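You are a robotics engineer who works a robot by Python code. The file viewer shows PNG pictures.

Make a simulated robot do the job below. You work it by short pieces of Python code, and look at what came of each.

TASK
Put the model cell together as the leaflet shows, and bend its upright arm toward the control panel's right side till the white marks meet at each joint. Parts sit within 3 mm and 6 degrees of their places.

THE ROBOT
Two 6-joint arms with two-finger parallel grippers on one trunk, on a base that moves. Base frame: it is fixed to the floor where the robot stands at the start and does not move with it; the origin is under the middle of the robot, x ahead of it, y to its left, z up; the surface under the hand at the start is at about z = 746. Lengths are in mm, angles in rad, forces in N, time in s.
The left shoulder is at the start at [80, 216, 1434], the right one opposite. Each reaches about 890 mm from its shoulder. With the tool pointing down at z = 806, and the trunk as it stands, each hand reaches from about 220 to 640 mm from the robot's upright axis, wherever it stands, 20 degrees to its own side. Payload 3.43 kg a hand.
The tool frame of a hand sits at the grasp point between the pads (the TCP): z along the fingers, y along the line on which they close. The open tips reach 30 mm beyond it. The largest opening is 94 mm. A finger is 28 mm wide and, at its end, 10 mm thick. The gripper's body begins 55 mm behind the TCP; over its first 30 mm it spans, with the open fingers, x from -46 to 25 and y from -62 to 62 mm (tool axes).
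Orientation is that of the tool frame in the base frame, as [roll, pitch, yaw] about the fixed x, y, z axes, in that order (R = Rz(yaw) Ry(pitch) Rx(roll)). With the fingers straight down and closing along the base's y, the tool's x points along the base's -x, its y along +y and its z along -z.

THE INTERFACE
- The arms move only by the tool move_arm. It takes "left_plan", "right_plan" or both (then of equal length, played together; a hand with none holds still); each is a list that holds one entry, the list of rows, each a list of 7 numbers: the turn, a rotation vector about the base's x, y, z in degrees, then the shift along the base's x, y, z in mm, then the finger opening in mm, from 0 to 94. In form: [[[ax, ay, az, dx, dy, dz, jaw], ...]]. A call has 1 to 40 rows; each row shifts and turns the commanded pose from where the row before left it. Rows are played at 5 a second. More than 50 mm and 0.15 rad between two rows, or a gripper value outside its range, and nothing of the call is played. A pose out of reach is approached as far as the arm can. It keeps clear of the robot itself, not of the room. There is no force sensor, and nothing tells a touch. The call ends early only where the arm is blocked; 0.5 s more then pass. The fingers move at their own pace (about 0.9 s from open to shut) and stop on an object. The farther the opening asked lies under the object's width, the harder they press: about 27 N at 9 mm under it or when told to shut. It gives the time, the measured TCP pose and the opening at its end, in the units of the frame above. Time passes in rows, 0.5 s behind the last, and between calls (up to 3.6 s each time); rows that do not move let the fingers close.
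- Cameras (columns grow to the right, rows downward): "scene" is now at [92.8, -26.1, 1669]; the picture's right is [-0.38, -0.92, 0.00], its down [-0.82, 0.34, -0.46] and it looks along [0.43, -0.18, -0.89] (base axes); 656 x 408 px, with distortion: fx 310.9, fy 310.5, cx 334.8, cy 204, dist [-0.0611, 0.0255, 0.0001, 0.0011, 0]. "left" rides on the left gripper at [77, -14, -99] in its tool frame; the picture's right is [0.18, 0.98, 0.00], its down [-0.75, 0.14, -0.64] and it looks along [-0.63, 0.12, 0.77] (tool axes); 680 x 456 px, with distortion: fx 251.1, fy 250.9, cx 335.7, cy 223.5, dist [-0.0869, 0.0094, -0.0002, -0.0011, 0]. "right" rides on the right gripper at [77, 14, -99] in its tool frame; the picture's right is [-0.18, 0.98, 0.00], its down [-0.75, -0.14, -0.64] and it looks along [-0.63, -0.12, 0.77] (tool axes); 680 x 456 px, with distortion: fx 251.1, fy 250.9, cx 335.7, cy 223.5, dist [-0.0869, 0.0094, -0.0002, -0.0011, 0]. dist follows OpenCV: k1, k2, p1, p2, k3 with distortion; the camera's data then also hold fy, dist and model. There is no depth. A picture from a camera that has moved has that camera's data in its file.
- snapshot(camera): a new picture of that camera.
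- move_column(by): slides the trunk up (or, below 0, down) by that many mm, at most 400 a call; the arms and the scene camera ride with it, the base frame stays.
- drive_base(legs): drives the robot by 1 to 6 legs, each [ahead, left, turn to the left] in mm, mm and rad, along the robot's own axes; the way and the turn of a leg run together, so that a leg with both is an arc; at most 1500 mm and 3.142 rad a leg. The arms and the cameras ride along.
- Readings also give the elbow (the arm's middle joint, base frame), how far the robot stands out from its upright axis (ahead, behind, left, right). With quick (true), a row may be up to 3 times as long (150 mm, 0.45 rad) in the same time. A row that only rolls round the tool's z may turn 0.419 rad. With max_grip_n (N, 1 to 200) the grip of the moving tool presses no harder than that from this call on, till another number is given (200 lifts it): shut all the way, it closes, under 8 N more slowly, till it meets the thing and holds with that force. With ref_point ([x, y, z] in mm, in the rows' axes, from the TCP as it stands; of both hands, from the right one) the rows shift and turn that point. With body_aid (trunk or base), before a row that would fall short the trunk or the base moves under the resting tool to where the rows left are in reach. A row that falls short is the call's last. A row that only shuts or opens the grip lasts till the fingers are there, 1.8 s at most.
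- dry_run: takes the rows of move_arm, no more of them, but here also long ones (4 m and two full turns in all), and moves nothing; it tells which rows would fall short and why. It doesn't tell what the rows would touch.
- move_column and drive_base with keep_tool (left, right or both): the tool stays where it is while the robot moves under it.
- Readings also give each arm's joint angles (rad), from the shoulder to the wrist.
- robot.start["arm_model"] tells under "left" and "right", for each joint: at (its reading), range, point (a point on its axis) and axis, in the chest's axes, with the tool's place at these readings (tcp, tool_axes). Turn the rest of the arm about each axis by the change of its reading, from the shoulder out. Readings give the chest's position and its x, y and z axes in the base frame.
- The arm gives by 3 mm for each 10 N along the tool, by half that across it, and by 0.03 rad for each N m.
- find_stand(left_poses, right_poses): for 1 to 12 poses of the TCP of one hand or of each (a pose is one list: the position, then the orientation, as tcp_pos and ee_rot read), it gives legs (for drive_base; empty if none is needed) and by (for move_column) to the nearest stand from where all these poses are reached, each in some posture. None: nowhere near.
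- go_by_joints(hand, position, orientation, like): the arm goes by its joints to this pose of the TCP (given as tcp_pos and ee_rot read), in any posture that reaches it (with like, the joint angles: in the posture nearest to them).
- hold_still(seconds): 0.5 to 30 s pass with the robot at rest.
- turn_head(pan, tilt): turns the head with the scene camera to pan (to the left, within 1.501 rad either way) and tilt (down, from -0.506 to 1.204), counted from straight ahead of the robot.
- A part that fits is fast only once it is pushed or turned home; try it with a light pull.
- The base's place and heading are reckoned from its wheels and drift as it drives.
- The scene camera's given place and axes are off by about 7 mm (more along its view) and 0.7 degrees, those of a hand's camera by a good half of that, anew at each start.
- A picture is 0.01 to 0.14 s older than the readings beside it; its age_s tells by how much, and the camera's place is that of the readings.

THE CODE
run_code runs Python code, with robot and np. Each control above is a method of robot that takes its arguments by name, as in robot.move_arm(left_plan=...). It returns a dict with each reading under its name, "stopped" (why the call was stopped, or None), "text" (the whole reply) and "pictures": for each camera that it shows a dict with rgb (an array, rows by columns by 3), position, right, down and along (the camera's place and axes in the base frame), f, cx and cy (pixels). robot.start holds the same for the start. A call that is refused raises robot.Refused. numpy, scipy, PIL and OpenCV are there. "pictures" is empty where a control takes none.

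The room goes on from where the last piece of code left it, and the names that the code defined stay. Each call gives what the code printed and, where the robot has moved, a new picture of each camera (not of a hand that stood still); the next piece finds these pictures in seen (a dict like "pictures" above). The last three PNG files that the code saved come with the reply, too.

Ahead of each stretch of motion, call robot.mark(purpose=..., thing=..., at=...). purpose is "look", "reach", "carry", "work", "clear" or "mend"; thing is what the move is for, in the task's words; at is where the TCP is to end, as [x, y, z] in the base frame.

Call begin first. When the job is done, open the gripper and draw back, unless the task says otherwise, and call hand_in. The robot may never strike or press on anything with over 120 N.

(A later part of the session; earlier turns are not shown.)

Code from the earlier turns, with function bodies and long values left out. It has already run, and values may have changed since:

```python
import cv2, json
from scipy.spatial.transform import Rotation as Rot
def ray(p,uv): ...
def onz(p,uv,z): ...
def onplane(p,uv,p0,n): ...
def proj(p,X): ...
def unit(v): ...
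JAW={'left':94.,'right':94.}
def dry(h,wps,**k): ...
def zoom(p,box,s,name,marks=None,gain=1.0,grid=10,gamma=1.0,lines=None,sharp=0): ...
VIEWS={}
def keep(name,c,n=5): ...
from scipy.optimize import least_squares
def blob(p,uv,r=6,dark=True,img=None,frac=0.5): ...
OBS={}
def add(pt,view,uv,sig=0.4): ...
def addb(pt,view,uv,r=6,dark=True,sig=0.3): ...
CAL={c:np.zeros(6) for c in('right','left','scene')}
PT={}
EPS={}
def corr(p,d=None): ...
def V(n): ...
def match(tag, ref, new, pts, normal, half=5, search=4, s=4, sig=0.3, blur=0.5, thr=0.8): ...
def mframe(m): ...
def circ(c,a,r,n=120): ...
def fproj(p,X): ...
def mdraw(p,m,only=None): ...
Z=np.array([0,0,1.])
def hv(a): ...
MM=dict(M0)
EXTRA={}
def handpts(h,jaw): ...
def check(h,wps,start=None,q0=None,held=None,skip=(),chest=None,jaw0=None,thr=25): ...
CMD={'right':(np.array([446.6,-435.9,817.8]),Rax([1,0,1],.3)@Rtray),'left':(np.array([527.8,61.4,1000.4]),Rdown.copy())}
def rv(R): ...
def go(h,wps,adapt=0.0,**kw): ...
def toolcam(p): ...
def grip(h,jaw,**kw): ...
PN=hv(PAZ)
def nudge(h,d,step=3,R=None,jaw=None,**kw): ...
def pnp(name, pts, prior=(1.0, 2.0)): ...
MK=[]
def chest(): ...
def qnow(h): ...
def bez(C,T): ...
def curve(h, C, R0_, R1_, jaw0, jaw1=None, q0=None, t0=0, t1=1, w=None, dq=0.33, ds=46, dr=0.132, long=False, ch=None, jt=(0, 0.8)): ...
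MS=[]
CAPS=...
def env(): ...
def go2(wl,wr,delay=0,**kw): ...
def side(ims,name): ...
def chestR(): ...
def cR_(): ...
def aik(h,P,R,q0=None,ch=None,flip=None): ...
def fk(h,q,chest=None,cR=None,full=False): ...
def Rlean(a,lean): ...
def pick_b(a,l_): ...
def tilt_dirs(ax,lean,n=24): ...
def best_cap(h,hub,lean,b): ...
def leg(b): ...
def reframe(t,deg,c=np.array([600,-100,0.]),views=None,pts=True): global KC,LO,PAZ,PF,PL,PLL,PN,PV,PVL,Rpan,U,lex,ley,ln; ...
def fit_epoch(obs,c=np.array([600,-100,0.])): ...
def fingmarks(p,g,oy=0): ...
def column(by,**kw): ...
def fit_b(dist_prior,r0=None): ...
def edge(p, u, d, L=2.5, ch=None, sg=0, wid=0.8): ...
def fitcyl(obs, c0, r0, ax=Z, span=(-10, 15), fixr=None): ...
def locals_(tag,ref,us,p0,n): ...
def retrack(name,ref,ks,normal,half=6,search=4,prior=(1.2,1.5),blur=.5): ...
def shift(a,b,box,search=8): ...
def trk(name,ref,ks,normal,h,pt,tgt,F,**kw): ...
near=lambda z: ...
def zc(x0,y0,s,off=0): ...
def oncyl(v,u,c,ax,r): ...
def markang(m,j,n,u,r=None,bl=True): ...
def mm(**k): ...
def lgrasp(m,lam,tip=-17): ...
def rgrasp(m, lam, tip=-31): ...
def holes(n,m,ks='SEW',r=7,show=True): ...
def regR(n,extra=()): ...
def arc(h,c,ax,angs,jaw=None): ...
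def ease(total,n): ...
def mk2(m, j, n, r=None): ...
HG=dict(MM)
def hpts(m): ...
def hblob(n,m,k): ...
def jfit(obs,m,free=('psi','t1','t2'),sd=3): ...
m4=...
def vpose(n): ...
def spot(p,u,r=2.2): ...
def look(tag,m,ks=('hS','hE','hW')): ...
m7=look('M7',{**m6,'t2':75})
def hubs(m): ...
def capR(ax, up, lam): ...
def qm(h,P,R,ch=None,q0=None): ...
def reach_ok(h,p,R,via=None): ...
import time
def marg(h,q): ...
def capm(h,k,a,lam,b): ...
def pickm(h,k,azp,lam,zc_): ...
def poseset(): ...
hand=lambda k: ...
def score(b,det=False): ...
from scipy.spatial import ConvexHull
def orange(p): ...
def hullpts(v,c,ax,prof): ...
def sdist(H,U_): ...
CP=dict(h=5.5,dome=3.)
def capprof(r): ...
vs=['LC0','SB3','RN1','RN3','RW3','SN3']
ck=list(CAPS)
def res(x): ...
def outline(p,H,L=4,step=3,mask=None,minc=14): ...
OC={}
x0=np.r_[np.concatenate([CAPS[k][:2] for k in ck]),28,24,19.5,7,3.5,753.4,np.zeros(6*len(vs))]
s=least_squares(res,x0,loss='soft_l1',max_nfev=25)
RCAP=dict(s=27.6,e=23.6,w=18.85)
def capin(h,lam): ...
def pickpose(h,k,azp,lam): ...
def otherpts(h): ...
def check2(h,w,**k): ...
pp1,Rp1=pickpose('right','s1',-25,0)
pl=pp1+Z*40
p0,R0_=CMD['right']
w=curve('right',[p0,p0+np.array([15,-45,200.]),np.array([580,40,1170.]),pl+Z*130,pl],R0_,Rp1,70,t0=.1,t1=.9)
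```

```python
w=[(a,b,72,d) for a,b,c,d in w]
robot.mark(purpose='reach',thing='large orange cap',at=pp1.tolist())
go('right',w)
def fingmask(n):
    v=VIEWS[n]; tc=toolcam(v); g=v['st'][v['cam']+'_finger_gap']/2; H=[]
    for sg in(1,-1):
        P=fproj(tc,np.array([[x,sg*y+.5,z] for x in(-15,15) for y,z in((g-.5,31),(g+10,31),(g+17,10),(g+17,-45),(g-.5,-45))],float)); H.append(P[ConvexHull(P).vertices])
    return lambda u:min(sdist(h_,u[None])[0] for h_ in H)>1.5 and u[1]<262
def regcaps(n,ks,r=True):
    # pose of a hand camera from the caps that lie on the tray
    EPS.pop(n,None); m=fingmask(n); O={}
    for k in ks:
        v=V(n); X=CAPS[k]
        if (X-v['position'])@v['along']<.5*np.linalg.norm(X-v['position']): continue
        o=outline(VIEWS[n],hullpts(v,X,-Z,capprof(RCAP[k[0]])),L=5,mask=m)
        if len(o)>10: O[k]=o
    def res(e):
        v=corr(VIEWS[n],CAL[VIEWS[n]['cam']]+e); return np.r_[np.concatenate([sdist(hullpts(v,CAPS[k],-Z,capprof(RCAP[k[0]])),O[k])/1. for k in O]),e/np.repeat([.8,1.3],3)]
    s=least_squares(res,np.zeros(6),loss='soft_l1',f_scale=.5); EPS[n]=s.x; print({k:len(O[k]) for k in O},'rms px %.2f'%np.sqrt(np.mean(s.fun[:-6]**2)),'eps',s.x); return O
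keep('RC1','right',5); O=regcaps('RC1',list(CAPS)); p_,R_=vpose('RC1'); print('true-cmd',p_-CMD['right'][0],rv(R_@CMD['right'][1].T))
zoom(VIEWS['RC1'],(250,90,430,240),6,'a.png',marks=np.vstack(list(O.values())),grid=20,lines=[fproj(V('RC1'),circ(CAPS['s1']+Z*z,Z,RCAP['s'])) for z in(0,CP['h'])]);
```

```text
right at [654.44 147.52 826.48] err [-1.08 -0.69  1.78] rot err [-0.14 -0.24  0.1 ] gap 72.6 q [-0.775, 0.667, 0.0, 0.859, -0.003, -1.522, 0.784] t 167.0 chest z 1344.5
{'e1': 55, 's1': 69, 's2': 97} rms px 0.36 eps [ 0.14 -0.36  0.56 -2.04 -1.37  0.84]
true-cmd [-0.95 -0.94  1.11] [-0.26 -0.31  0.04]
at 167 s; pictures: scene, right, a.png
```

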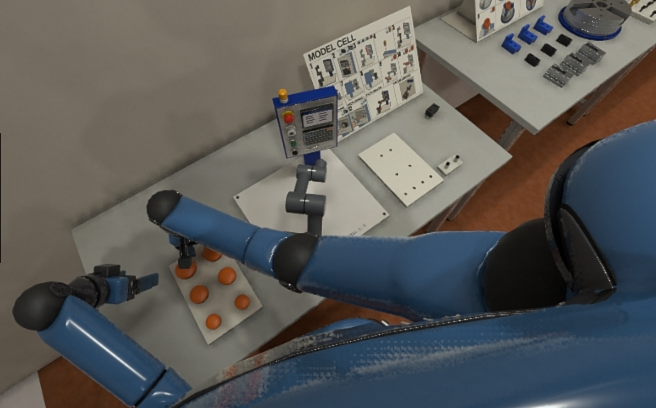

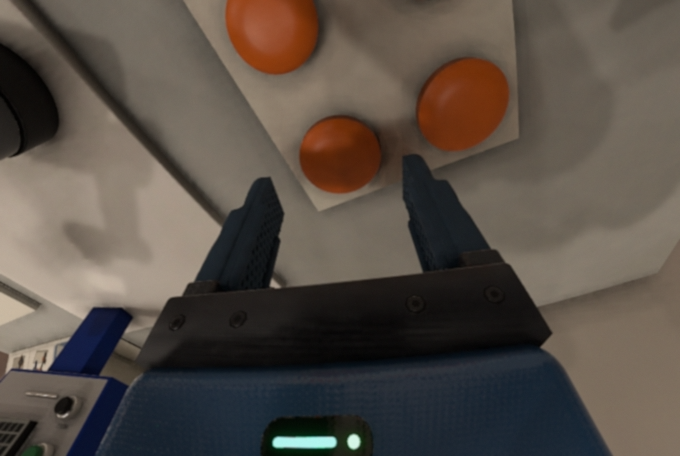

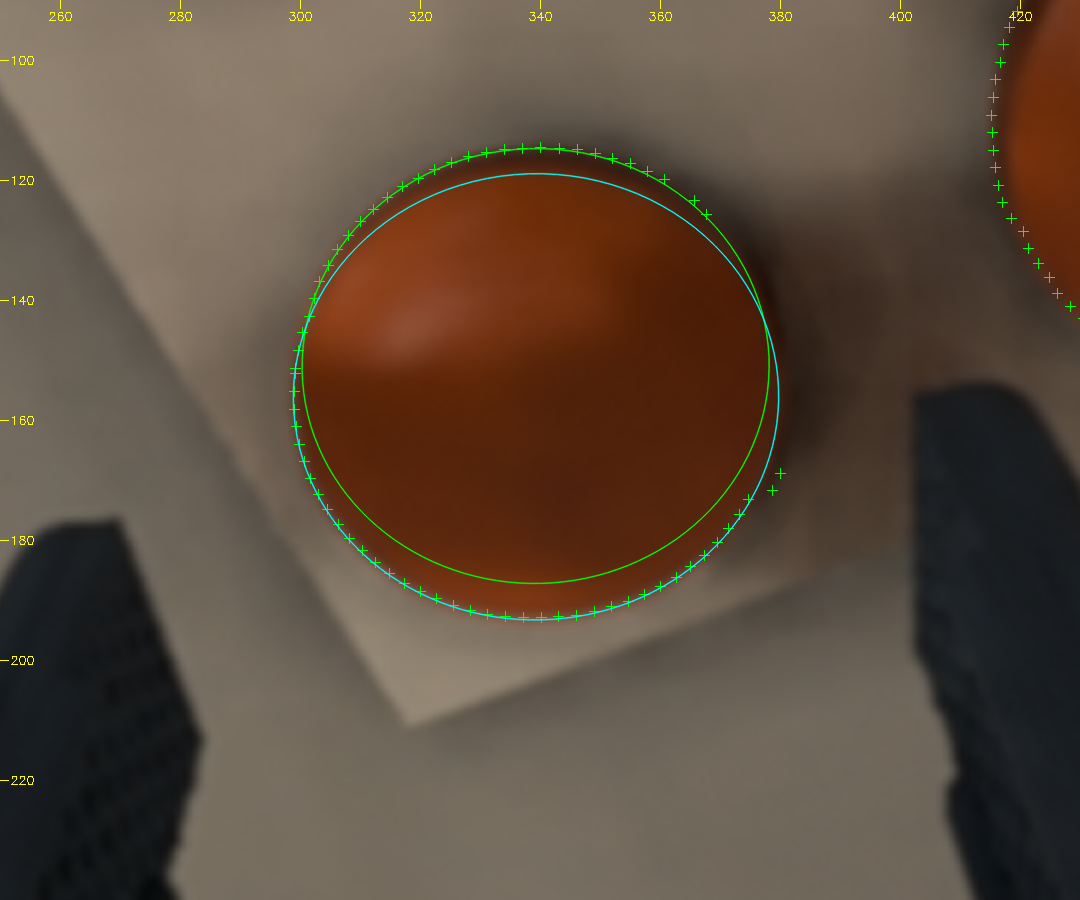

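```python
INH={}
def fitcap(n,c0,ax0,r,prior=(2,2,.5,1.5,1.5),L=4,show=None):
    # cap in the tool frame: centre of its back face, and axis
    tc=toolcam(VIEWS[n]); O=outline(VIEWS[n],hullpts(tc,c0,ax0,capprof(r)),L=L,step=2,mask=fingmask(n)); e1=unit(np.cross([0,1.,0],ax0)); e2=np.cross(ax0,e1); B=np.array([e1,e2,ax0])
    un=lambda x:(c0+x[:3]@B,unit(ax0+np.radians(x[3])*e1+np.radians(x[4])*e2))
    s=least_squares(lambda x:np.r_[sdist(hullpts(tc,*un(x),capprof(r)),O)/1.,x/prior],np.zeros(5),loss='soft_l1',f_scale=.5); c,ax=un(s.x)
    print(n,len(O),'pts rms px %.2f'%np.sqrt(np.mean(s.fun[:-5]**2)),'shift',s.x,'cap at',c)
    if show is not None: show.append(zoom(VIEWS[n],(275,115,405,245),5,None,gain=1.5,marks=O,grid=20,lines=[fproj(tc,circ(c-ax*z,ax,r)) for z in(0,CP['h'])]))
    return c,ax
def takecap(h,k,pp,n,tag):
    p_,R_=vpose(n); pc,Rc_0=CMD[h]; tgt=pp+(pc-p_)*.8
    go(h,[(tgt+Z*9,None,None,18),(tgt,None,None,9)])
    keep(tag+'a',h,4); regcaps(tag+'a',[c for c in CAPS if c not in TAKEN]); p_,R_=vpose(tag+'a'); c0=R_.T@(CAPS[k]-p_); ax0=R_.T@-Z; print('cap in tool before closing',c0,ax0,'true-target',p_-pp)
    return c0,ax0
TAKEN=set(); pp1=pp1+Z*.5
c0,ax0=takecap('right','s1',pp1,'RC1','RC2')
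if abs(c0[1]-.9)<1.3 and 30.5<c0[2]<33.5:
    grip('right',2*RCAP['s']-14); keep('RC2b','right',5); sh_=[]; INH['right']=fitcap('RC2b',c0,ax0,RCAP['s'],show=sh_); side(sh_,'a.png')
```

```text
right at [655.53 147.89 786.47] err [-0.76 -1.07  2.17] rot err [-0.02 -0.47  0.02] gap 72.6 q [-0.773, 0.724, 0.0, 0.625, -0.003, -1.342, 0.785] t 167.8 chest z 1344.4
{'e1': 64, 's1': 67, 's2': 110} rms px 0.53 eps [ 0.18  0.72  0.01 -3.23 -4.04  0.81]
cap in tool before closing [ 0.69  1.61 34.09] [ 0.01 -0.    1.  ] true-target [-0.01 -0.79  2.3 ]
at 168 s; pictures: scene, right
```

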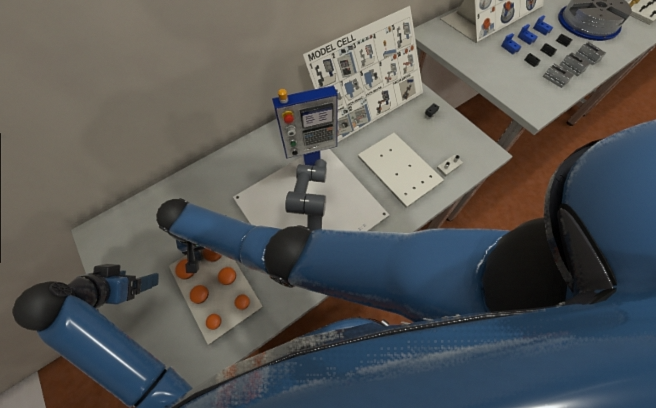

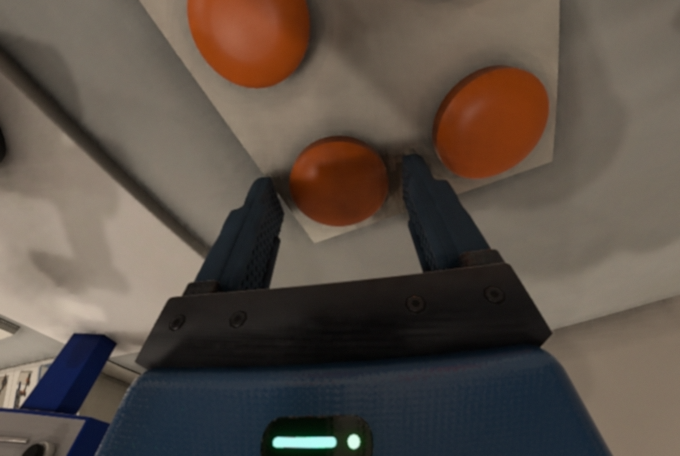

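```python
nudge('right',np.array([.3,.6,-2.0]))
grip('right',2*RCAP['s']-14); keep('RC2b','right',5); regcaps('RC2b',['e1','s2']); p_,R_=vpose('RC2b'); c0=R_.T@(CAPS['s1']-p_); ax0=R_.T@-Z; print(c0,ax0)
sh_=[]; INH['right']=fitcap('RC2b',c0,ax0,RCAP['s'],show=sh_); side(sh_,'a.png')
```

```text
right at [655.69 147.86 783.51] err [-0.89 -1.69  1.2 ] rot err [-0.03 -0.45 -0.01] gap 72.6 q [-0.773, 0.73, 0.0, 0.607, -0.003, -1.328, 0.785] t 168.5 chest z 1344.4
gap 52.9 t 169.2 None
{'e1': 62, 's2': 115} rms px 0.28 eps [ 0.11 -0.12  0.84 -0.04 -1.29  1.69]
[ 0.14  1.49 30.27] [0.01 0.   1.  ]
RC2b 94 pts rms px 0.44 shift [-0.08 -0.21  0.2  -0.49 -0.01] cap at [ 0.06  1.28 30.47]
at 169 s; pictures: scene, right, a.png
```

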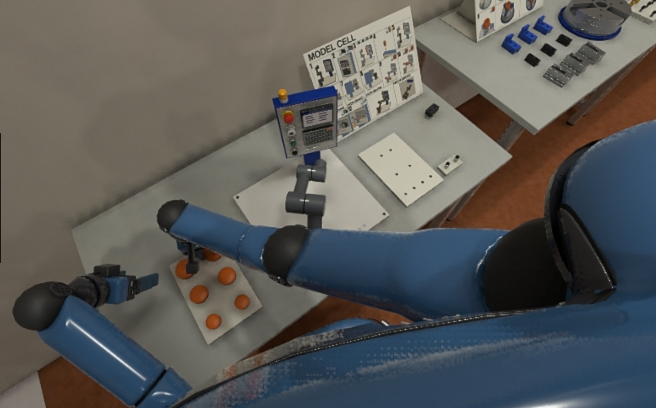

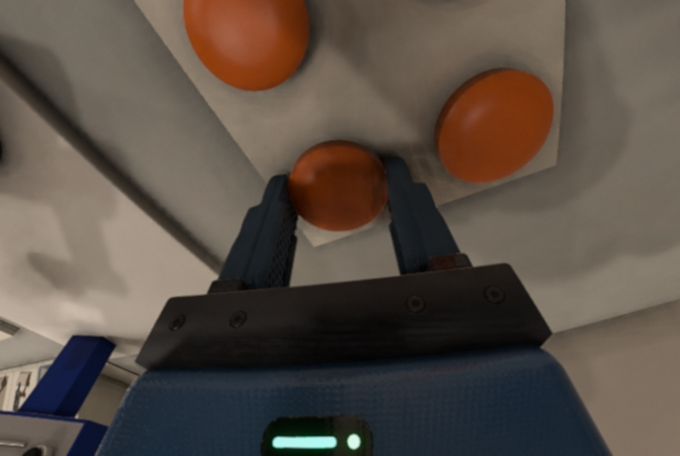

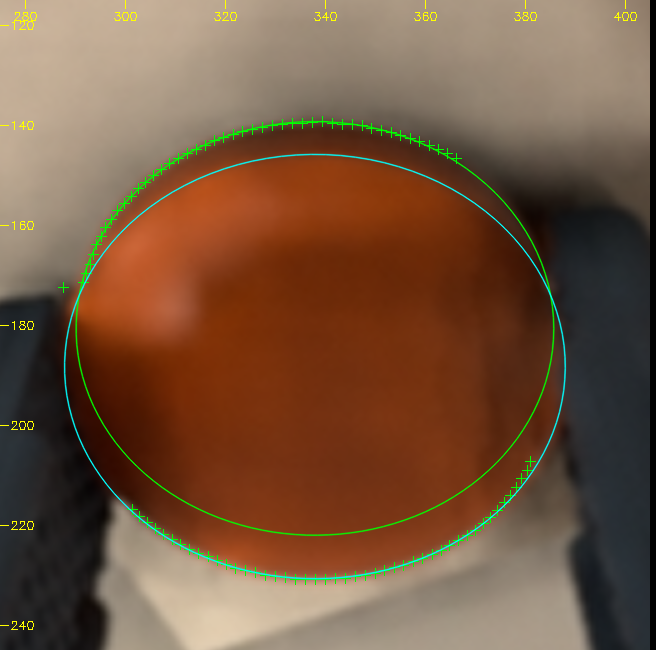

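```python
TAKEN.add('s1'); CK=dict(right='s',left='s')
HUB=hubs(MM); fF=mframe(MM)
def placepose(h,k,a=90):
    c,ax=HUB[k]; ci,ai=INH[h]; lam=np.degrees(np.arctan2(ai[0],ai[2])); R=capR(ax,Z*np.cos(np.radians(a))-fF['v']*np.sin(np.radians(a)),lam)
    R=R@Rot.align_vectors([R.T@ax],[ai])[0].as_matrix(); return c-R@ci,R
def heldpts(h):
    ci,ai=INH[h]; r=RCAP[CK[h]]; return np.vstack([circ(ci,ai,r,20),circ(ci,ai,r/2,8),circ(ci-ai*9,ai,r,20),ci+ai*7])
INH['right']=(INH['right'][0],np.array([.003,0,1.]))
pS,RS=placepose('right','sR')
robot.mark(purpose='carry',thing='large orange cap',at=pS.tolist())
column(95)
ax=HUB['sR'][1]; lk=pS-ax*32+fF['v']*24+Z*12; p0,R0_=CMD['right']
wR=curve('right',[p0,p0+np.array([-90,-30,150.]),np.array([420,-130,1100.]),lk+np.array([-15,-20,70.]),lk],R0_,RS,JAW['right'],t0=.1,t1=.92)
check2('right',wR,held=heldpts('right'),thr=45); print(qm('right',pS,RS),marg('right',aik('right',pS,RS,qnow('right'))))
dry('right',wR+[(pS-ax*11,RS),(pS+ax*5,RS),(pS-ax*25,RS)],start=CMD['right']);
```

```text
right at [656.2  147.82 877.56] err [-0.38 -1.74  0.25] [-0.05 -0.39  0.01]
left at [663.35 317.05 987.91] err [-0.6   0.31  0.4 ] [-0.1   0.    0.19]
chest [ 136.4  183.7 1436.9] None 170.9
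curve 15 rows, bow [ 0.1  -0.06  0.01] pen 0.00
15 rows; max dq/row 0.34; limit margin 0.26; q end [ 0.66 -0.15 -0.    1.07  1.49 -1.68 -0.66] 
  near: [((-4.2, 10), ('held', 'eA')), ((-0.8, 10), ('finger', 'eA')), ((6.6, 10), ('held', 'up')), ((9.2, 9), ('finger', 'up')), ((12.2, 8), ('finger', 'eB')), ((12.6, 9), ('held', 'eB')), ((25.0, 14), ('held', 'sB')), ((32.4, 14), ('finger', 'sB')), ((35.4, 9), ('held', 'fo'))]
  margin -0.04 joint 2 row 12
(np.float64(0.4508244894147573), array([ 0.5 , -0.19, -0.  ,  1.04,  1.58, -1.56, -0.71])) [[1.37 0.96 0.27 0.79 1.28 0.45 2.29]]
right hand would fall short: row 12, 13, 14, 18 (row 12: the arm would meet the robot's body; short by 7.0 mm and 0.035 rad; another posture of the arm reaches the last pose; with body_aid the robot looks for a place from which the rows are in reach)
at 171 s; pictures: scene, right, left
```

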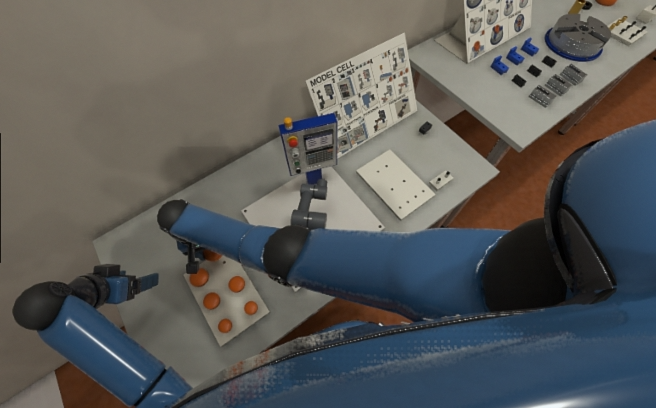

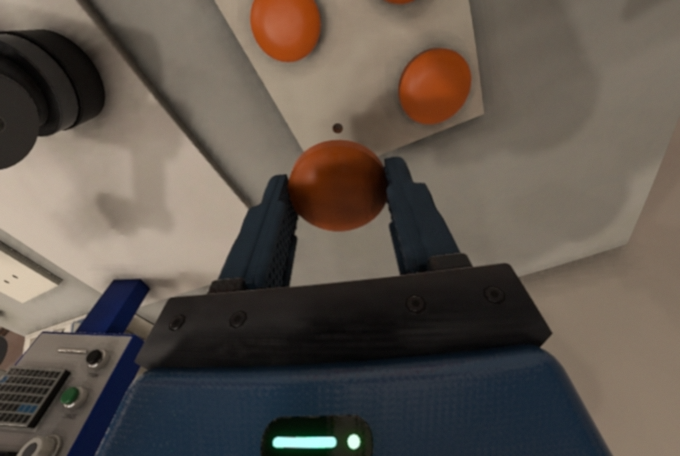

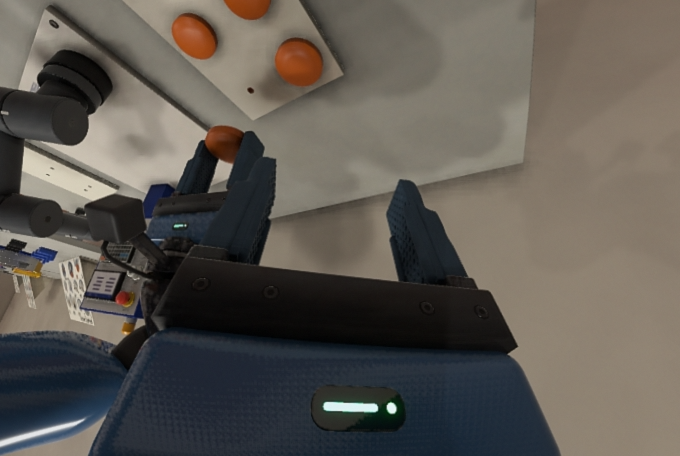

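```python
def probe(q,h='right'):
    q=np.array(q,float); q0=qnow(h); via=[fk(h,np.r_[.2,.1,0,q[3:]]),fk(h,np.r_[q[0]*.8,max(q[1],0),0,q[3:]])]
    t=reach_ok(h,*fk(h,q),via=via); return 'ok' if 'every row' in t else t[t.find('row'):t.find('(')].strip()
for q4,q5,q6,q7 in((1.05,1.55,-1.6,-.7),(1.6,1.55,-1.6,-.3),(1.05,.5,-.8,0)):
    for q1 in(.55,.62,.7,.8,.9):
        print((q4,q5,q6),q1,[probe([q1,q2,0,q4,q5,q6,q7]) for q2 in(.1,0,-.1,-.2,-.3)])
```

```text
(1.05, 1.55, -1.6) 0.55 ['ok', 'ok', 'ok', 'ok', 'ok']
(1.05, 1.55, -1.6) 0.62 ['ok', 'ok', 'ok', 'ok', 'row 3']
(1.05, 1.55, -1.6) 0.7 ['ok', 'ok', 'ok', 'ok', 'row 3']
(1.05, 1.55, -1.6) 0.8 ['ok', 'ok', 'ok', 'ok', 'row 3']
(1.05, 1.55, -1.6) 0.9 ['ok', 'ok', 'ok', 'ok', 'row 3']
(1.6, 1.55, -1.6) 0.55 ['ok', 'ok', 'ok', 'ok', 'ok']
(1.6, 1.55, -1.6) 0.62 ['ok', 'ok', 'ok', 'ok', 'row 3']
(1.6, 1.55, -1.6) 0.7 ['ok', 'ok', 'ok', 'ok', 'row 3']
(1.6, 1.55, -1.6) 0.8 ['ok', 'ok', 'ok', 'ok', 'row 3']
(1.6, 1.55, -1.6) 0.9 ['ok', 'ok', 'ok', 'ok', 'row 3']
(1.05, 0.5, -0.8) 0.55 ['ok', 'ok', 'ok', 'ok', 'ok']
(1.05, 0.5, -0.8) 0.62 ['ok', 'ok', 'ok', 'ok', 'row 3']
(1.05, 0.5, -0.8) 0.7 ['ok', 'ok', 'ok', 'ok', 'row 3']
(1.05, 0.5, -0.8) 0.8 ['ok', 'ok', 'ok', 'ok', 'row 3']
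(1.05, 0.5, -0.8) 0.9 ['ok', 'ok', 'ok', 'ok', 'row 3']
at 171 s; pictures: scene
```

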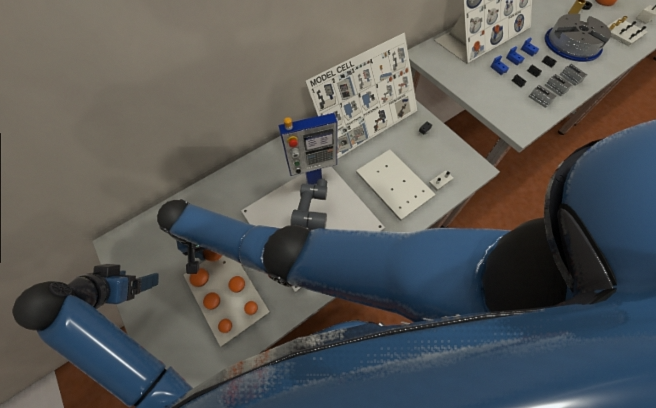

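```python
B_=[]
for q1 in(.2,.4,.5,.6,.7,.8):
    lo,hi=-.5,-.1
    for i in range(5):
        m=(lo+hi)/2
        if probe([q1,m,0,1.1,1.55,-1.6,-.7])=='ok': hi=m
        else: lo=m
    B_.append((q1,hi))
print(B_)
print([aik('right',pS-ax*d,RS,qnow('right'))[0] for d in(0,11,25)]); print(aik('right',np.array([x[0] for x in wR]),np.array([x[1] for x in wR]),qnow('right'))[-6:])
```

```text
[(0.2, -0.375), (0.4, -0.4), (0.5, -0.32499999999999996), (0.6, -0.2875), (0.7, -0.25), (0.8, -0.2375)]
[array([ 0.5 , -0.19, -0.  ,  1.04,  1.58, -1.56, -0.71]), array([ 0.56, -0.19, -0.  ,  1.04,  1.54, -1.6 , -0.71]), array([ 0.64, -0.18, -0.  ,  1.04,  1.49, -1.66, -0.72])]
[[ 0.26 -0.31 -0.    2.06  1.02 -1.57  0.12]
 [ 0.41 -0.33 -0.    1.94  1.15 -1.61 -0.04]
 [ 0.54 -0.32 -0.    1.78  1.26 -1.65 -0.19]
 [ 0.63 -0.29 -0.    1.58  1.36 -1.68 -0.34]
 [ 0.67 -0.23 -0.    1.34  1.45 -1.7  -0.49]
 [ 0.66 -0.15 -0.    1.07  1.49 -1.68 -0.66]]
at 171 s; pictures: scene
```

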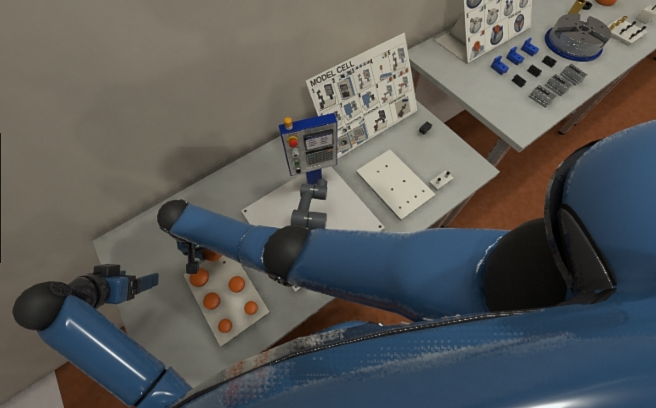

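```python
def fewpts(h,jaw):
    g=jaw/2; s=1 if h=='right' else -1
    f=[(x,sg*y,z,0) for sg in(1,-1) for x in(-14,0,14) for y,z in((g,30),(g+10,30),(g+17,10),(g,8),(g+17,-15),(g,-15),(g+17,-45))]
    b=[(x,y,z,6) for x in(-20,20) for y in(-54,-27,0,27,54) for z in(-60,-85,-112)]+[(-40,y,z,6) for y in(-16,16) for z in(-60,-100)]
    return np.array(f+b+[(84,15*s,-108,22),(60,12*s,-120,10)]+[(0,0,z,41) for z in(-140,-170,-205)],float)
def armpts(h,P,R,q,ch):
    s=1 if h=='right' else -1; Rb=cR_(); S=ch+Rb@np.array([79.7,-215.6*s,.2]); a=-s*q[:,0]; u=np.stack([np.cos(a),np.sin(a),0*a],1)@Rb.T; up=q[:,1]+.1019
    E=S+364.2*(np.sin(up)[:,None]*u-np.cos(up)[:,None]*Z); W=P-205*R[:,:,2]; t=np.array([0,.2,.4,.6,.8])
    return np.concatenate([E[:,None]+(W-E)[:,None]*t[None,:,None],(E+(S-E)*.3)[:,None]],1),np.array([66,62,52,46,44,62.])
def plan(h,p1,R1,jaw=None,held=None,C0=None,D=32,start=None,q0=None,ch=None,lead=None,tail=None,other=True,long=False,skip=(),jaw1=None,jt=(0,.05),mq=.12,ds=46,Do=55):
    p0,R0_=start or CMD[h]; q0=qnow(h) if q0 is None else q0; ch=chest() if ch is None else ch; jaw=JAW[h] if jaw is None else jaw
    X=fewpts(h,max(jaw,jaw1 or 0))
    if held is not None: X=np.vstack([X,np.c_[held[::2],np.zeros(len(held[::2]))]])
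    E={k:v for k,v in env().items() if k not in('leaflet','wall','cups','post','peg','base')+tuple(skip)}
    if other is not False:
        o='left' if h=='right' else 'right'; po,Ro=CMD[o] if other is True else other; Xo=fewpts(o,JAW[o]); qo=aik(o,po,Ro,qnow(o),ch); A,ra=armpts(o,po[None],Ro[None],qo,ch)
        Xo=np.vstack([Xo[::3],Xo[-5:]]); Y=np.vstack([Xo[:,:3]@Ro.T+po,A[0]]); ry=np.r_[Xo[:,3],ra]
        from scipy.spatial.distance import cdist
        E['other']=lambda Q:(cdist(Q,Y)-ry).min(1)-(Do-D)
    T=np.linspace(0,1,26); r01=Rot.from_matrix(R1@R0_.T).as_rotvec()
    if long: r01=r01*(1-2*np.pi/np.linalg.norm(r01))
    C0=np.array([p0+(p1-p0)*t+Z*z for t,z in((.1,100),(.5,150),(.9,100))] if C0 is None else C0,float)
    def un(x):
        C=C0+x[:9].reshape(3,3)*100
        if lead is not None: C[0]=p0+unit(lead)*max(25,(C[0]-p0)@unit(lead))
        if tail is not None: C[2]=p1-unit(tail)*max(25,(p1-C[2])@unit(tail))
        return [p0,*C,p1],.05+x[9]*.3,.95+x[10]*.3,x[11:14]
    def ev(x):
        C,t0,t1,w=un(x); t0=np.clip(t0,0,.45); t1=np.clip(t1,.55,1); P=bez(C,T); S=np.clip((T-t0)/(t1-t0),0,1); RR=Rot.from_rotvec(np.sin(np.pi*S)[:,None]*w)*Rot.from_rotvec(S[:,None]*r01); R=RR.as_matrix()@R0_; q=aik(h,P,R,q0,ch)
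        A,ra=armpts(h,P,R,q,ch); Q=np.concatenate([np.einsum('nij,kj->nki',R,X[:,:3])+P[:,None],A],1); r=np.r_[X[:,3],ra]
        d=np.stack([(fn(Q.reshape(-1,3)).reshape(len(T),-1)-r).min(1) for fn in E.values()],1); return P,RR,q,d,marg(h,q)
    def res(x):
        P,RR,q,d,m=ev(x); need=np.minimum(D,np.minimum(d[0]+.45*np.linalg.norm(P-p0,axis=1)[:,None],d[-1]+.45*np.linalg.norm(P-p1,axis=1)[:,None])); mn=np.minimum(mq,np.minimum(m[0]+T[:,None]*.5,m[-1]+(1-T)[:,None]*.5))
        return np.r_[np.maximum(need-d,0).ravel()*.8,np.maximum(mn-m,0).ravel()*120,np.diff(P,axis=0).ravel()/25,(RR[1:]*RR[:-1].inv()).as_rotvec().ravel()/.1,np.diff(q,axis=0).ravel()/.2,np.diff(P,2,axis=0).ravel()/8,x[9:11]*.7]
    s=least_squares(res,np.zeros(14),max_nfev=30,diff_step=None,x_scale=1.,ftol=3e-3); C,t0,t1,w=un(s.x); P,RR,q,d,m=ev(s.x)
    print('plan: length %.0f'%np.linalg.norm(np.diff(P,axis=0),axis=1).sum(),'top z %.0f'%P[:,2].max(),'margin %.2f'%m.min(),'near',sorted((round(float(d[:,i].min())),k,int(d[:,i].argmin())) for i,k in enumerate(E))[:5])
    return curve(h,C,R0_,R1,jaw,jaw1,q0=q0,t0=float(np.clip(t0,0,.45)),t1=float(np.clip(t1,.55,1)),w=w,long=long,ch=ch,jt=jt,ds=ds)
t_=time.time()
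lk=pS-ax*28+fF['v']*24+Z*6
wR=plan('right',lk,RS,held=heldpts('right'),C0=[p0+np.array([-50,-30,170.]),np.array([470,-200,1120.]),lk+np.array([10,-50,70.])]); print(time.time()-t_)
check2('right',wR,held=heldpts('right'),thr=40); print(np.array([x[0] for x in wR]).round())
dry('right',wR+[(pS-ax*11,RS),(pS+ax*5,RS),(pS-ax*25,RS)],start=CMD['right']);
```

```text
plan: length 637 top z 1052 margin 0.12 near [(28, 'sB', 25), (32, 'eA', 16), (32, 'eB', 10), (32, 'table', 25), (32, 'up', 25)]
curve 16 rows, bow [0.07 0.   0.18] pen 0.00
1.2799267768859863
16 rows; max dq/row 0.34; limit margin 0.12; q end [ 0.64 -0.14 -0.    1.03  1.5  -1.66 -0.69] 
  near: [((21.0, 15), ('held', 'sB')), ((28.2, 15), ('held', 'up')), ((28.4, 15), ('finger', 'sB')), ((28.5, 12), ('held', 'eA')), ((30.1, 10), ('finger', 'eA')), ((31.4, 7), ('finger', 'eB')), ((32.0, 15), ('finger', 'up')), ((35.7, 7), ('held', 'eB'))]
  margin 0.12 joint 2 row 13
[[ 648.  143.  907.]
 [ 633.  127.  936.]
 [ 613.  102.  965.]
 [ 590.   73.  989.]
 [ 567.   43. 1010.]
 [ 543.   10. 1027.]
 [ 518.  -23. 1040.]
 [ 493.  -58. 1049.]
 [ 468.  -92. 1052.]
 [ 446. -119. 1045.]
 [ 429. -138. 1029.]
 [ 415. -147. 1003.]
 [ 405. -147.  968.]
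 [ 398. -139.  926.]
 [ 393. -125.  885.]
 [ 388. -109.  844.]]
every row is in reach
at 171 s; pictures: scene
```

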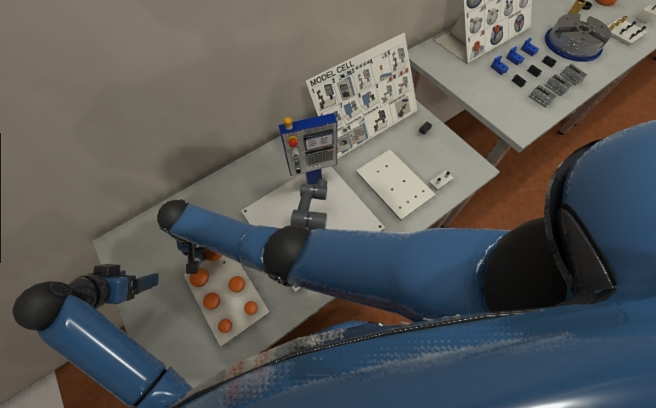

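```python
def soft(w,p0=None):
    a,b=w[-2],w[-1]; R=Rot.from_rotvec(Rot.from_matrix(b[1]@a[1].T).as_rotvec()*.68).as_matrix()@a[1]
    return w[:-1]+[(a[0]+(b[0]-a[0])*.68,R,b[2],50),b]
ppL,RpL=pickpose('left','s2',-50,25); plL=ppL+Z*36-hv(-50)*8
p0,R0_=CMD['left']; wL=soft(curve('left',[p0,p0+np.array([0,-50,-40.]),plL+Z*50,plL],R0_,RpL,72,w=(0,0,0),ds=34))
check('left',wL,thr=30); print(marg('left',aik('left',ppL,RpL,qnow('left'))))
robot.mark(purpose='carry',thing='large orange cap',at=pS.tolist())
go2(wL,soft(wR),delay=8)
keep('RC3','right',6); keep('LC1','left',5)
zoom(VIEWS['RC3'],(130,0,560,260),3,'a.png',gain=2,grid=20,lines=mdraw(V('RC3'),MM,only=('sB','sA','eA','up')));
```

```text
curve 6 rows, bow [0 0 0] pen 0.00
7 rows; max dq/row 0.10; limit margin 0.31; q end [ 0.3  -0.11  0.    1.59  0.31 -1.17 -0.82] 
  near: [((28.6, 6), ('finger', 'tray'))]
[[1.59 1.09 0.65 1.13 2.53 0.95 2.16]]
left at [661.54 240.61 825.2 ] err [-1.55  0.71  1.49] rot err [ 0.01 -0.02  0.17] gap 71.7 q [0.295, -0.108, 0.0, 1.599, 0.312, -1.178, -0.813]
right at [ 386.01 -109.9   844.36] err [-2.39 -0.44  0.14] rot err [ 0.18 -0.23 -0.45] gap 52.9 q [0.641, -0.138, 0.0, 1.025, 1.504, -1.662, -0.686]
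t 174.9 None [135.9, 183.7, 1436.9]
at 175 s; pictures: scene, right, left, a.png
```

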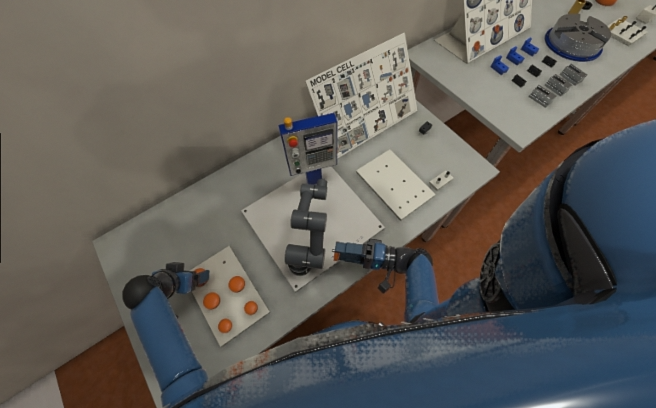

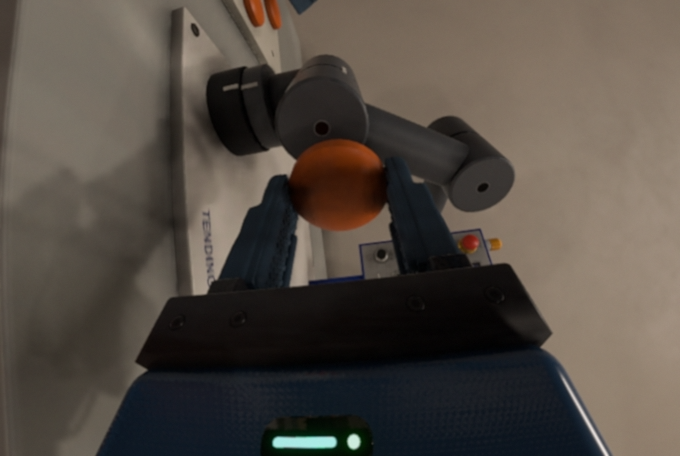

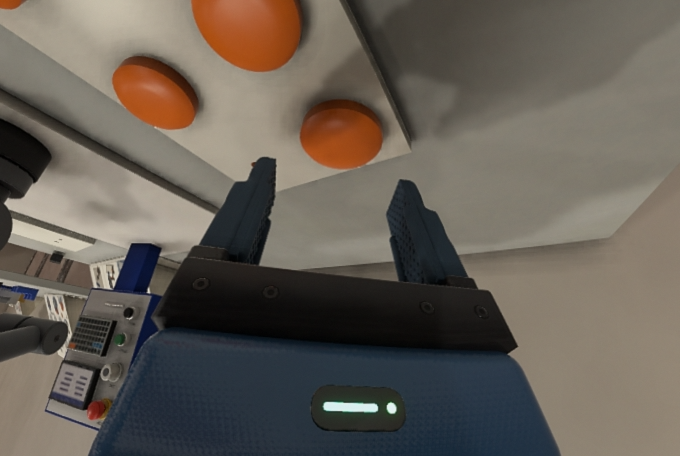

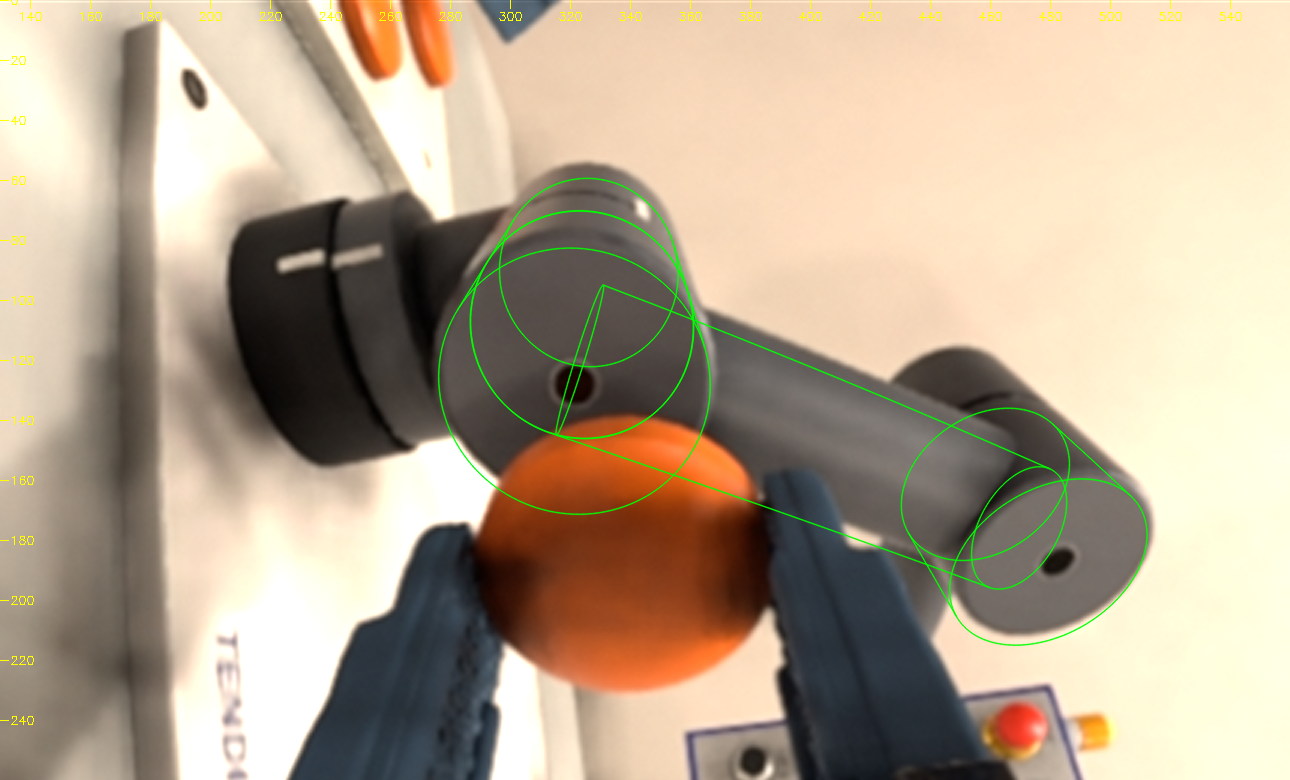

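```python
side([zoom(VIEWS['LC0'],(0,90,110,330),4,None,gain=2.2,grid=20,marks=proj(V('LC0'),[hpts(MM)[k] for k in('gS','gE','gW')])),zoom(VIEWS['LC1'],(0,270,150,430),6,None,gain=2,grid=20,marks=proj(V('LC1'),[hpts(MM)['gW']]+[PT[k] for k in MK+MS]))],'a.png')
match('','W5','RB2',[k for k in('mk53','mk55','mk73','mk75','mk93','mk51','mk71') if 'W5' in OBS[k]],PN,half=6,search=4,thr=.6,blur=.8)
match('','B5','RB2',[k for k in('mk53','mk55','mk73','mk75','mk93','mk51','mk71','mk91') if 'B5' in OBS[k] and 'RB2' not in OBS[k]],PN,half=6,search=4,thr=.6,blur=.8)
print({k:OBS[k]['RB2'][0]-proj(V('RB2'),PT[k])[0] for k in MK if 'RB2' in OBS[k]})
```

```text
no mk73 0.7545859
no mk93 0.29935467
no mk71 0.78554726
no mk73 0.78729063
no mk93 0.3126172
no mk71 0.76963216
no mk91 0.52489
{'mk51': array([-1.2 , -2.05]), 'mk53': array([-1.27, -2.07]), 'mk55': array([-1.29, -1.94]), 'mk75': array([-1.25, -2.14])}
at 175 s; pictures: a.png
```

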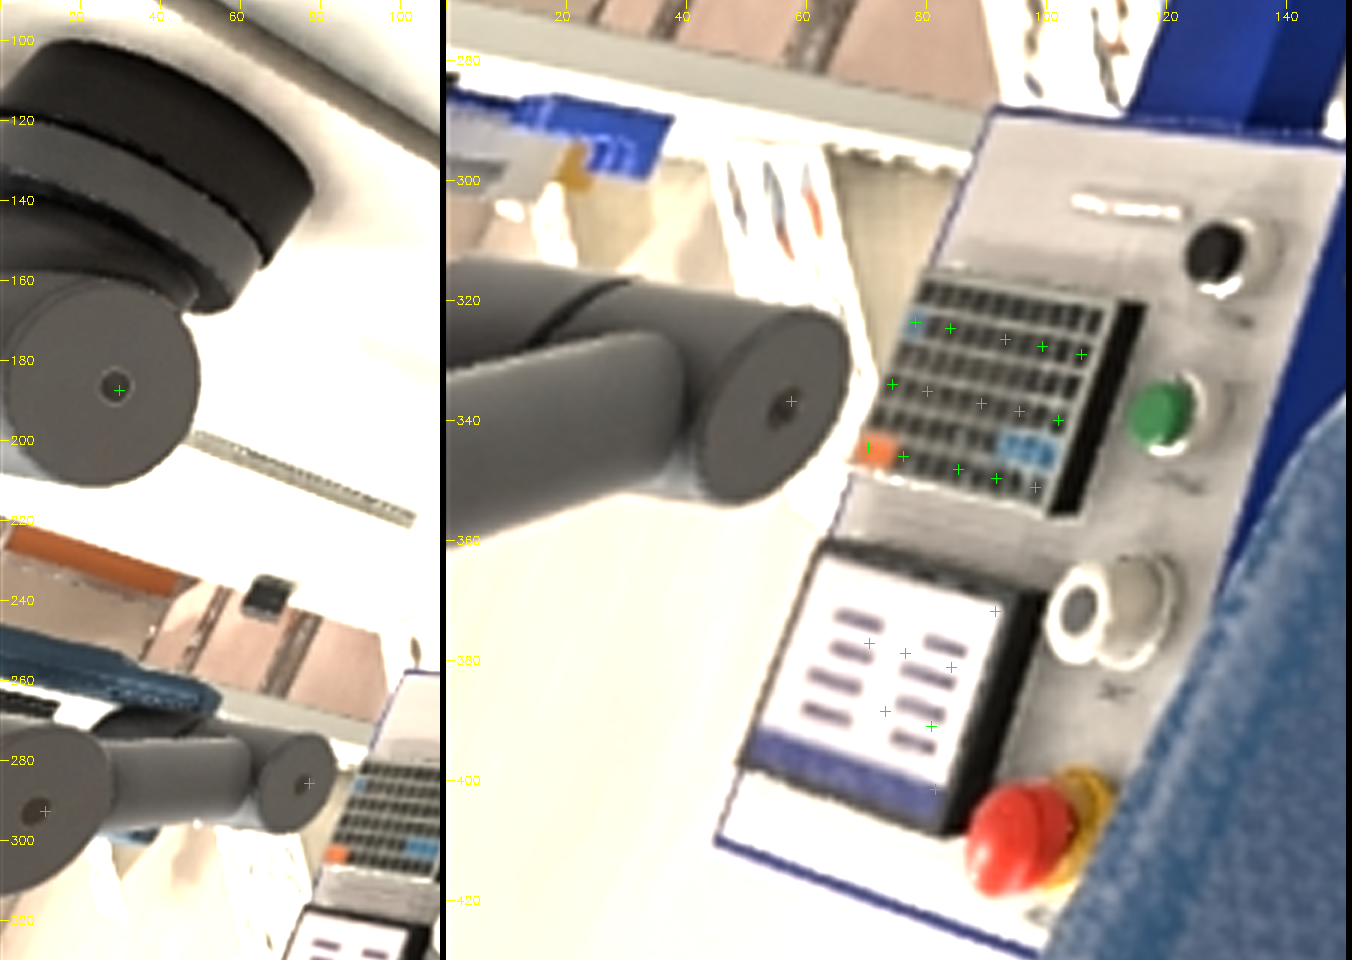

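```python
match('','LN2','LC1',[k for k in MK+MS if 'LN2' in OBS[k]],PN,half=7,search=4,thr=.7,blur=.9)
match('','LN2','LC0',[k for k in MK if 'LN2' in OBS[k]],PN,half=7,search=4,thr=.6,blur=1.1)
match('','LN2','LM1',[k for k in MS if 'LN2' in OBS[k]],PN,half=7,search=4,thr=.7,blur=.9)
addb('pFL','RB2',(196.3,24.5),6); addb('pNL','RC3',(194.7,29.5),9); addb('pFL','RB1',(176.3,20.2),7)
for n in('RM1','RM4','RM7'):
    for k in('pFR','pFL','pNL','ts1','ts2'):
        u=proj(V(n),PT[k])[0]; add(k,n,blob(VIEWS[n],u,max(4,8*251/np.linalg.norm(PT[k]-V(n)['position']))))
HO=[]  # (view, epoch, hole, uv)
for k in('hS','hE','hW'): HO+=[(n,'e0',k,OBS[k][n][0]) for n in OBS[k]]
HO+=[('RM1','e0',k,hblob('RM1',HG,k)) for k in('hS','hE','hW')]+[('RM4','e4',k,hblob('RM4',m4,k)) for k in('hS','hE','hW')]+[('RM7','e7',k,hblob('RM7',m7,k)) for k in('hS','hE','hW')]
HO+=[('LM1','e0','gW',blob(VIEWS['LM1'],(334,172),10))]
HO+=[('RB2','now','hE',blob(VIEWS['RB2'],(361.5,20.3),20)),('RB2','now','hW',blob(VIEWS['RB2'],(331.8,172.2),9)),('RC3','now','hS',blob(VIEWS['RC3'],(321.5,128),10)),('RC3','now','hE',blob(VIEWS['RC3'],(482.5,186.7),8)),
('LC0','now','gS',blob(VIEWS['LC0'],(28.7,186.5),5)),('LC0','now','gE',blob(VIEWS['LC0'],(9,292.7),6)),('LC0','now','gW',blob(VIEWS['LC0'],(75.5,286.3),4)),('LC1','now','gW',blob(VIEWS['LC1'],(56,337.6),5))]
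EP={'e0':[-10.2,0,0],'e4':[-10.1,32,72],'e7':[-10.1,30.1,74.8],'now':[-54,30.1,74.8]}
GK=['bx','by','z1','L1','L2','b0','c0','f0','a1','d1','e1']; G0=dict(bx=481,by=-12.4,z1=839.6,L1=125,L2=105,b0=-73,c0=-73,f0=-61,a1=29.5,d1=12,e1=11); GS=[2,2,1,.7,.7,1.5,1.5,1.5,1.5,1.5,1.5]
CAPO={}
def MFIT(ep='now',quiet=False):
    vs=sorted({o[0] for o in HO}); es=list(EP); FO={n:[(PT[k],OBS[k][n][0]) for k in OBS if n in OBS[k] and k in PT and k not in('hS','hE','hW') and len(OBS[k])>=2] for n in vs}
    FO={n:(np.array([a for a,b in L]),np.array([b for a,b in L])) for n,L in FO.items() if L}
    def res(x,sp=False):
        g={**MM,**dict(zip(GK,x[:11]))}; H={e:hpts({**g,**dict(zip(('psi','t1','t2'),x[11+3*i:14+3*i]))}) for i,e in enumerate(es)}; o0=11+3*len(es)
        VV={n:corr(VIEWS[n],CAL[VIEWS[n]['cam']]+x[o0+6*i:o0+6*i+6]) for i,n in enumerate(vs)}
        r1=[fproj(VV[n],H[e][k][None])[0]-u for n,e,k,u in HO]
        if sp: return r1
        out=[np.concatenate(r1)/.35]+[(fproj(VV[n],X)-U_).ravel()/(.35*max(1,np.sqrt(len(X)/8))) for n,(X,U_) in FO.items()]
        out+=[(x[:11]-[G0[k] for k in GK])/GS,x[o0:]/np.tile([.8]*3+[1.5]*3,len(vs))]
        i7=11+3*es.index('e7'); out+=[(x[11+3*i:14+3*i]-EP[e])/[3,1,1] for i,e in enumerate(es)]
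        return np.concatenate(out)
    x0=np.r_[[MM[k] for k in GK],np.concatenate([EP[e] for e in es]),np.concatenate([EPS.get(n,np.zeros(6)) for n in vs])]
    s=least_squares(res,x0,loss='soft_l1',max_nfev=30); x=s.x; o0=11+3*len(es); sd=np.sqrt(np.diag(np.linalg.inv(s.jac.T@s.jac)))
    MM.update(zip(GK,map(float,x[:11])))
    for i,e in enumerate(es):
        if not quiet or e==ep: print(e,x[11+3*i:14+3*i],'sd',sd[11+3*i:14+3*i])
        if e==ep: MM.update(zip(('psi','t1','t2'),map(float,x[11+3*i:14+3*i])))
    for i,n in enumerate(vs): EPS[n]=x[o0+6*i:o0+6*i+6]
    print({k:(round(MM[k],1),round(float(sd[i]),1)) for i,k in enumerate(GK)}); print('resid>0.5',[(o[0],o[2],r.round(1).tolist()) for o,r in zip(HO,res(x,True)) if np.abs(r).max()>.5])
    global HUB,fF; HUB=hubs(MM); fF=mframe(MM)
MFIT(); print({n:EPS[n] for n in('RB2','RC3','LC0','LC1')})
```

```text
no ms1 0.6324512
no ms1 0.68471813
e0 [-10.01   0.03  -0.11] sd [0.31 0.12 0.22]
e4 [-10.08  32.14  71.98] sd [0.27 0.26 0.42]
e7 [-10.04  30.16  74.73] sd [0.27 0.26 0.41]
now [-53.97  29.7   74.8 ] sd [0.23 0.16 0.25]
{'bx': (480.5, 0.4), 'by': (-13.0, 0.6), 'z1': (839.7, 0.3), 'L1': (125.1, 0.3), 'L2': (105.2, 0.3), 'b0': (-73.8, 0.8), 'c0': (-73.4, 0.7), 'f0': (-60.5, 0.8), 'a1': (29.6, 0.8), 'd1': (12.1, 0.7), 'e1': (10.8, 0.7)}
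resid>0.5 []
{'RB2': array([ 0.11,  1.81, -0.8 , -2.2 ,  4.16, -1.27]), 'RC3': array([ 0.04,  1.34,  2.31, -0.88,  0.53,  0.04]), 'LC0': array([ 0.14,  0.6 ,  0.35,  0.14,  1.03, -0.63]), 'LC1': array([-0.14, -0.06,  0.11, -0.2 , -0.44,  0.22])}
at 175 s; pictures: none, as the robot has not moved
```

```python
def mkloc(tag,ref,L):
    # L: (uv, rough 3D point); landmarks on the view's own rays
    v=V(ref); ks=[]
    for i,(u,X) in enumerate(L):
        o,d=ray(v,u); k=f'{tag}{i}'; PT[k]=o+d*((np.array(X)-o)@d); OBS[k]={ref:(np.array(u,float),.3)}; ks.append(k); LN[k]=-d
    return ks
LN={}
def retrk(name,ref,ks,px=9,spx=8,prior=(1.5,1.5),thr=.7,fix=None):
    EPS.pop(name,None); d={}; m=fingmask(name); v=V(name)
    for k in ks:
        mmpx=np.linalg.norm(PT[k]-v['position'])/251; u=proj(v,PT[k])[0]
        if u.min()<px or u[0]>679-px or not all(m(u+o) for o in np.array([[0,0],[1,1],[1,-1],[-1,1],[-1,-1]])*px*.7): continue
        match('',ref,name,[k],LN[k],half=px*mmpx,search=spx*mmpx,s=3/mmpx,blur=.7*mmpx,thr=thr)
        if name in OBS[k]: d[k]=OBS[k].pop(name)[0]
    print(len(d),'landmarks',end='; '); return pnp(name,d,prior=prior)
def oncap(v,u,c,ax): return onplane(v,u,c,ax)
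v=V('RC3'); H=hpts(MM); axR=HUB['sR'][1]; cB=np.array([MM['bx'],MM['by'],0.])
TG={}; TG['right']=onplane(v,[o[3] for o in HO if o[0]=='RC3' and o[2]=='hS'][0],H['hS'],axR); print('hole - model',TG['right']-H['hS'])
LK={}; LK['right']=('RC3',mkloc('rc3_','RC3',[((482.5,186.7),H['hE']),((236,86),oncyl(v,(236,86),cB,Z,34.7)[0]),((194.7,29.5),PT['pNL']),((344,69),oncyl(v,(344,69),fF['S'],fF['l'],28.3)[0]),((224,88),oncyl(v,(224,88),cB,Z,34.7)[0]),((257,84),oncyl(v,(257,84),cB,Z,34)[0]),((470,241),PT['h1']-PN*18),((205,220),onz(v,(205,220),753)),((510,165),fF['E']+fF['l']*-72)]))
sh_=[]; fitcap('RC3',*INH['right'],RCAP['s'],prior=(1,1,.4,.5,.5),show=sh_)
FM=lambda h:np.array([HUB['sR' if h=='right' else 'sL'][1],fF['v'],Z])
def offs(h,n):
    p,R=vpose(n); d=FM(h)@(p+R@INH[h][0]-TG[h]); a=FM(h)@R@INH[h][1]; print(h,'cap - hole (in, v, z)',d,'tilt deg',np.degrees(a[1:]),'cmd-true',FM(h)@(CMD[h][0]-p)); return d
def hoverpose(h,n,R,gap_=10.5):
    # command that puts the cap's back face gap_ before the hub, allowing for the arm's present error
    p,Rt=vpose(n); pc,Rc_0=CMD[h]; ax=FM(h)[0]; Rcmd=R@(Rt.T@Rc_0); return TG[h]-ax*gap_-R@INH[h][0]+(pc-p)*.8,Rcmd
pS,RS=placepose('right','sR'); ph,Rh=hoverpose('right','RC3',RS)
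regcaps('LC1',['s2','e1','e2']); p_,R_=vpose('LC1'); tgt=ppL+(CMD['left'][0]-p_)*.8; print(CMD['left'][0]-p_)
robot.mark(purpose='carry',thing='large orange cap',at=pS.tolist())
go2([(tgt+Z*9-hv(-50)*2,None,None,15),(tgt,None,None,10)],[(ph-axR*4-(ph-CMD['right'][0])*.15,Rh,None,15),(ph,Rh,None,10)])
keep('RC4','right',5); retrk('RC4',*LK['right']); dR=offs('right','RC4')
keep('LC2a','left',5); regcaps('LC2a',['s2','e1','e2']); p_,R_=vpose('LC2a'); print('left: cap in tool',R_.T@(CAPS['s2']-p_),'true-target',p_-ppL)
side(sh_+[zoom(VIEWS['RC4'],(275,85,405,245),5,None,gain=2,grid=20,lines=[fproj(V('RC4'),circ(TG['right']+axR*z,axR,r)) for z,r in((0,27),(1.3,28.3))])],'a.png')
```

```text
hole - model [-0.03  0.04  0.1 ]
RC3 57 pts rms px 0.37 shift [0.13 0.17 0.07 0.01 0.01] cap at [ 0.19  1.45 30.55]
{'s2': 81, 'e1': 80, 'e2': 59} rms px 0.55 eps [-0.18 -0.2   0.76  0.06  0.17  2.09]
[ 1.97 -0.71 -1.35]
left at [668.76 232.59 788.12] err [-1.04 -0.62  1.5 ] rot err [-0.03 -0.06  0.13] gap 71.7 q [0.276, -0.059, 0.0, 1.429, 0.326, -1.056, -0.836]
right at [388.96 -79.86 839.16] err [ 0.14 -0.52  0.56] rot err [ 0.01  0.06 -0.2 ] gap 52.9 q [0.555, -0.187, 0.0, 1.054, 1.541, -1.6, -0.703]
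t 175.9 None [136.1, 183.5, 1436.9]
7 landmarks; pnp rms px 0.73 eps [ 0.43  0.99 -1.33 -0.45  1.38 -0.94]
right cap - hole (in, v, z) [-10.61   0.35   0.2 ] tilt deg [-0.28 -0.36] cmd-true [ 1.68 -0.69 -0.33]
{'s2': 84, 'e1': 95, 'e2': 87} rms px 0.96 eps [ 0.24  0.07 -0.55  5.02  1.89  2.5 ]
left: cap in tool [12.2   0.58 32.4 ] true-target [-0.06 -0.69  0.22]
at 176 s; pictures: scene, right, left, a.png
```

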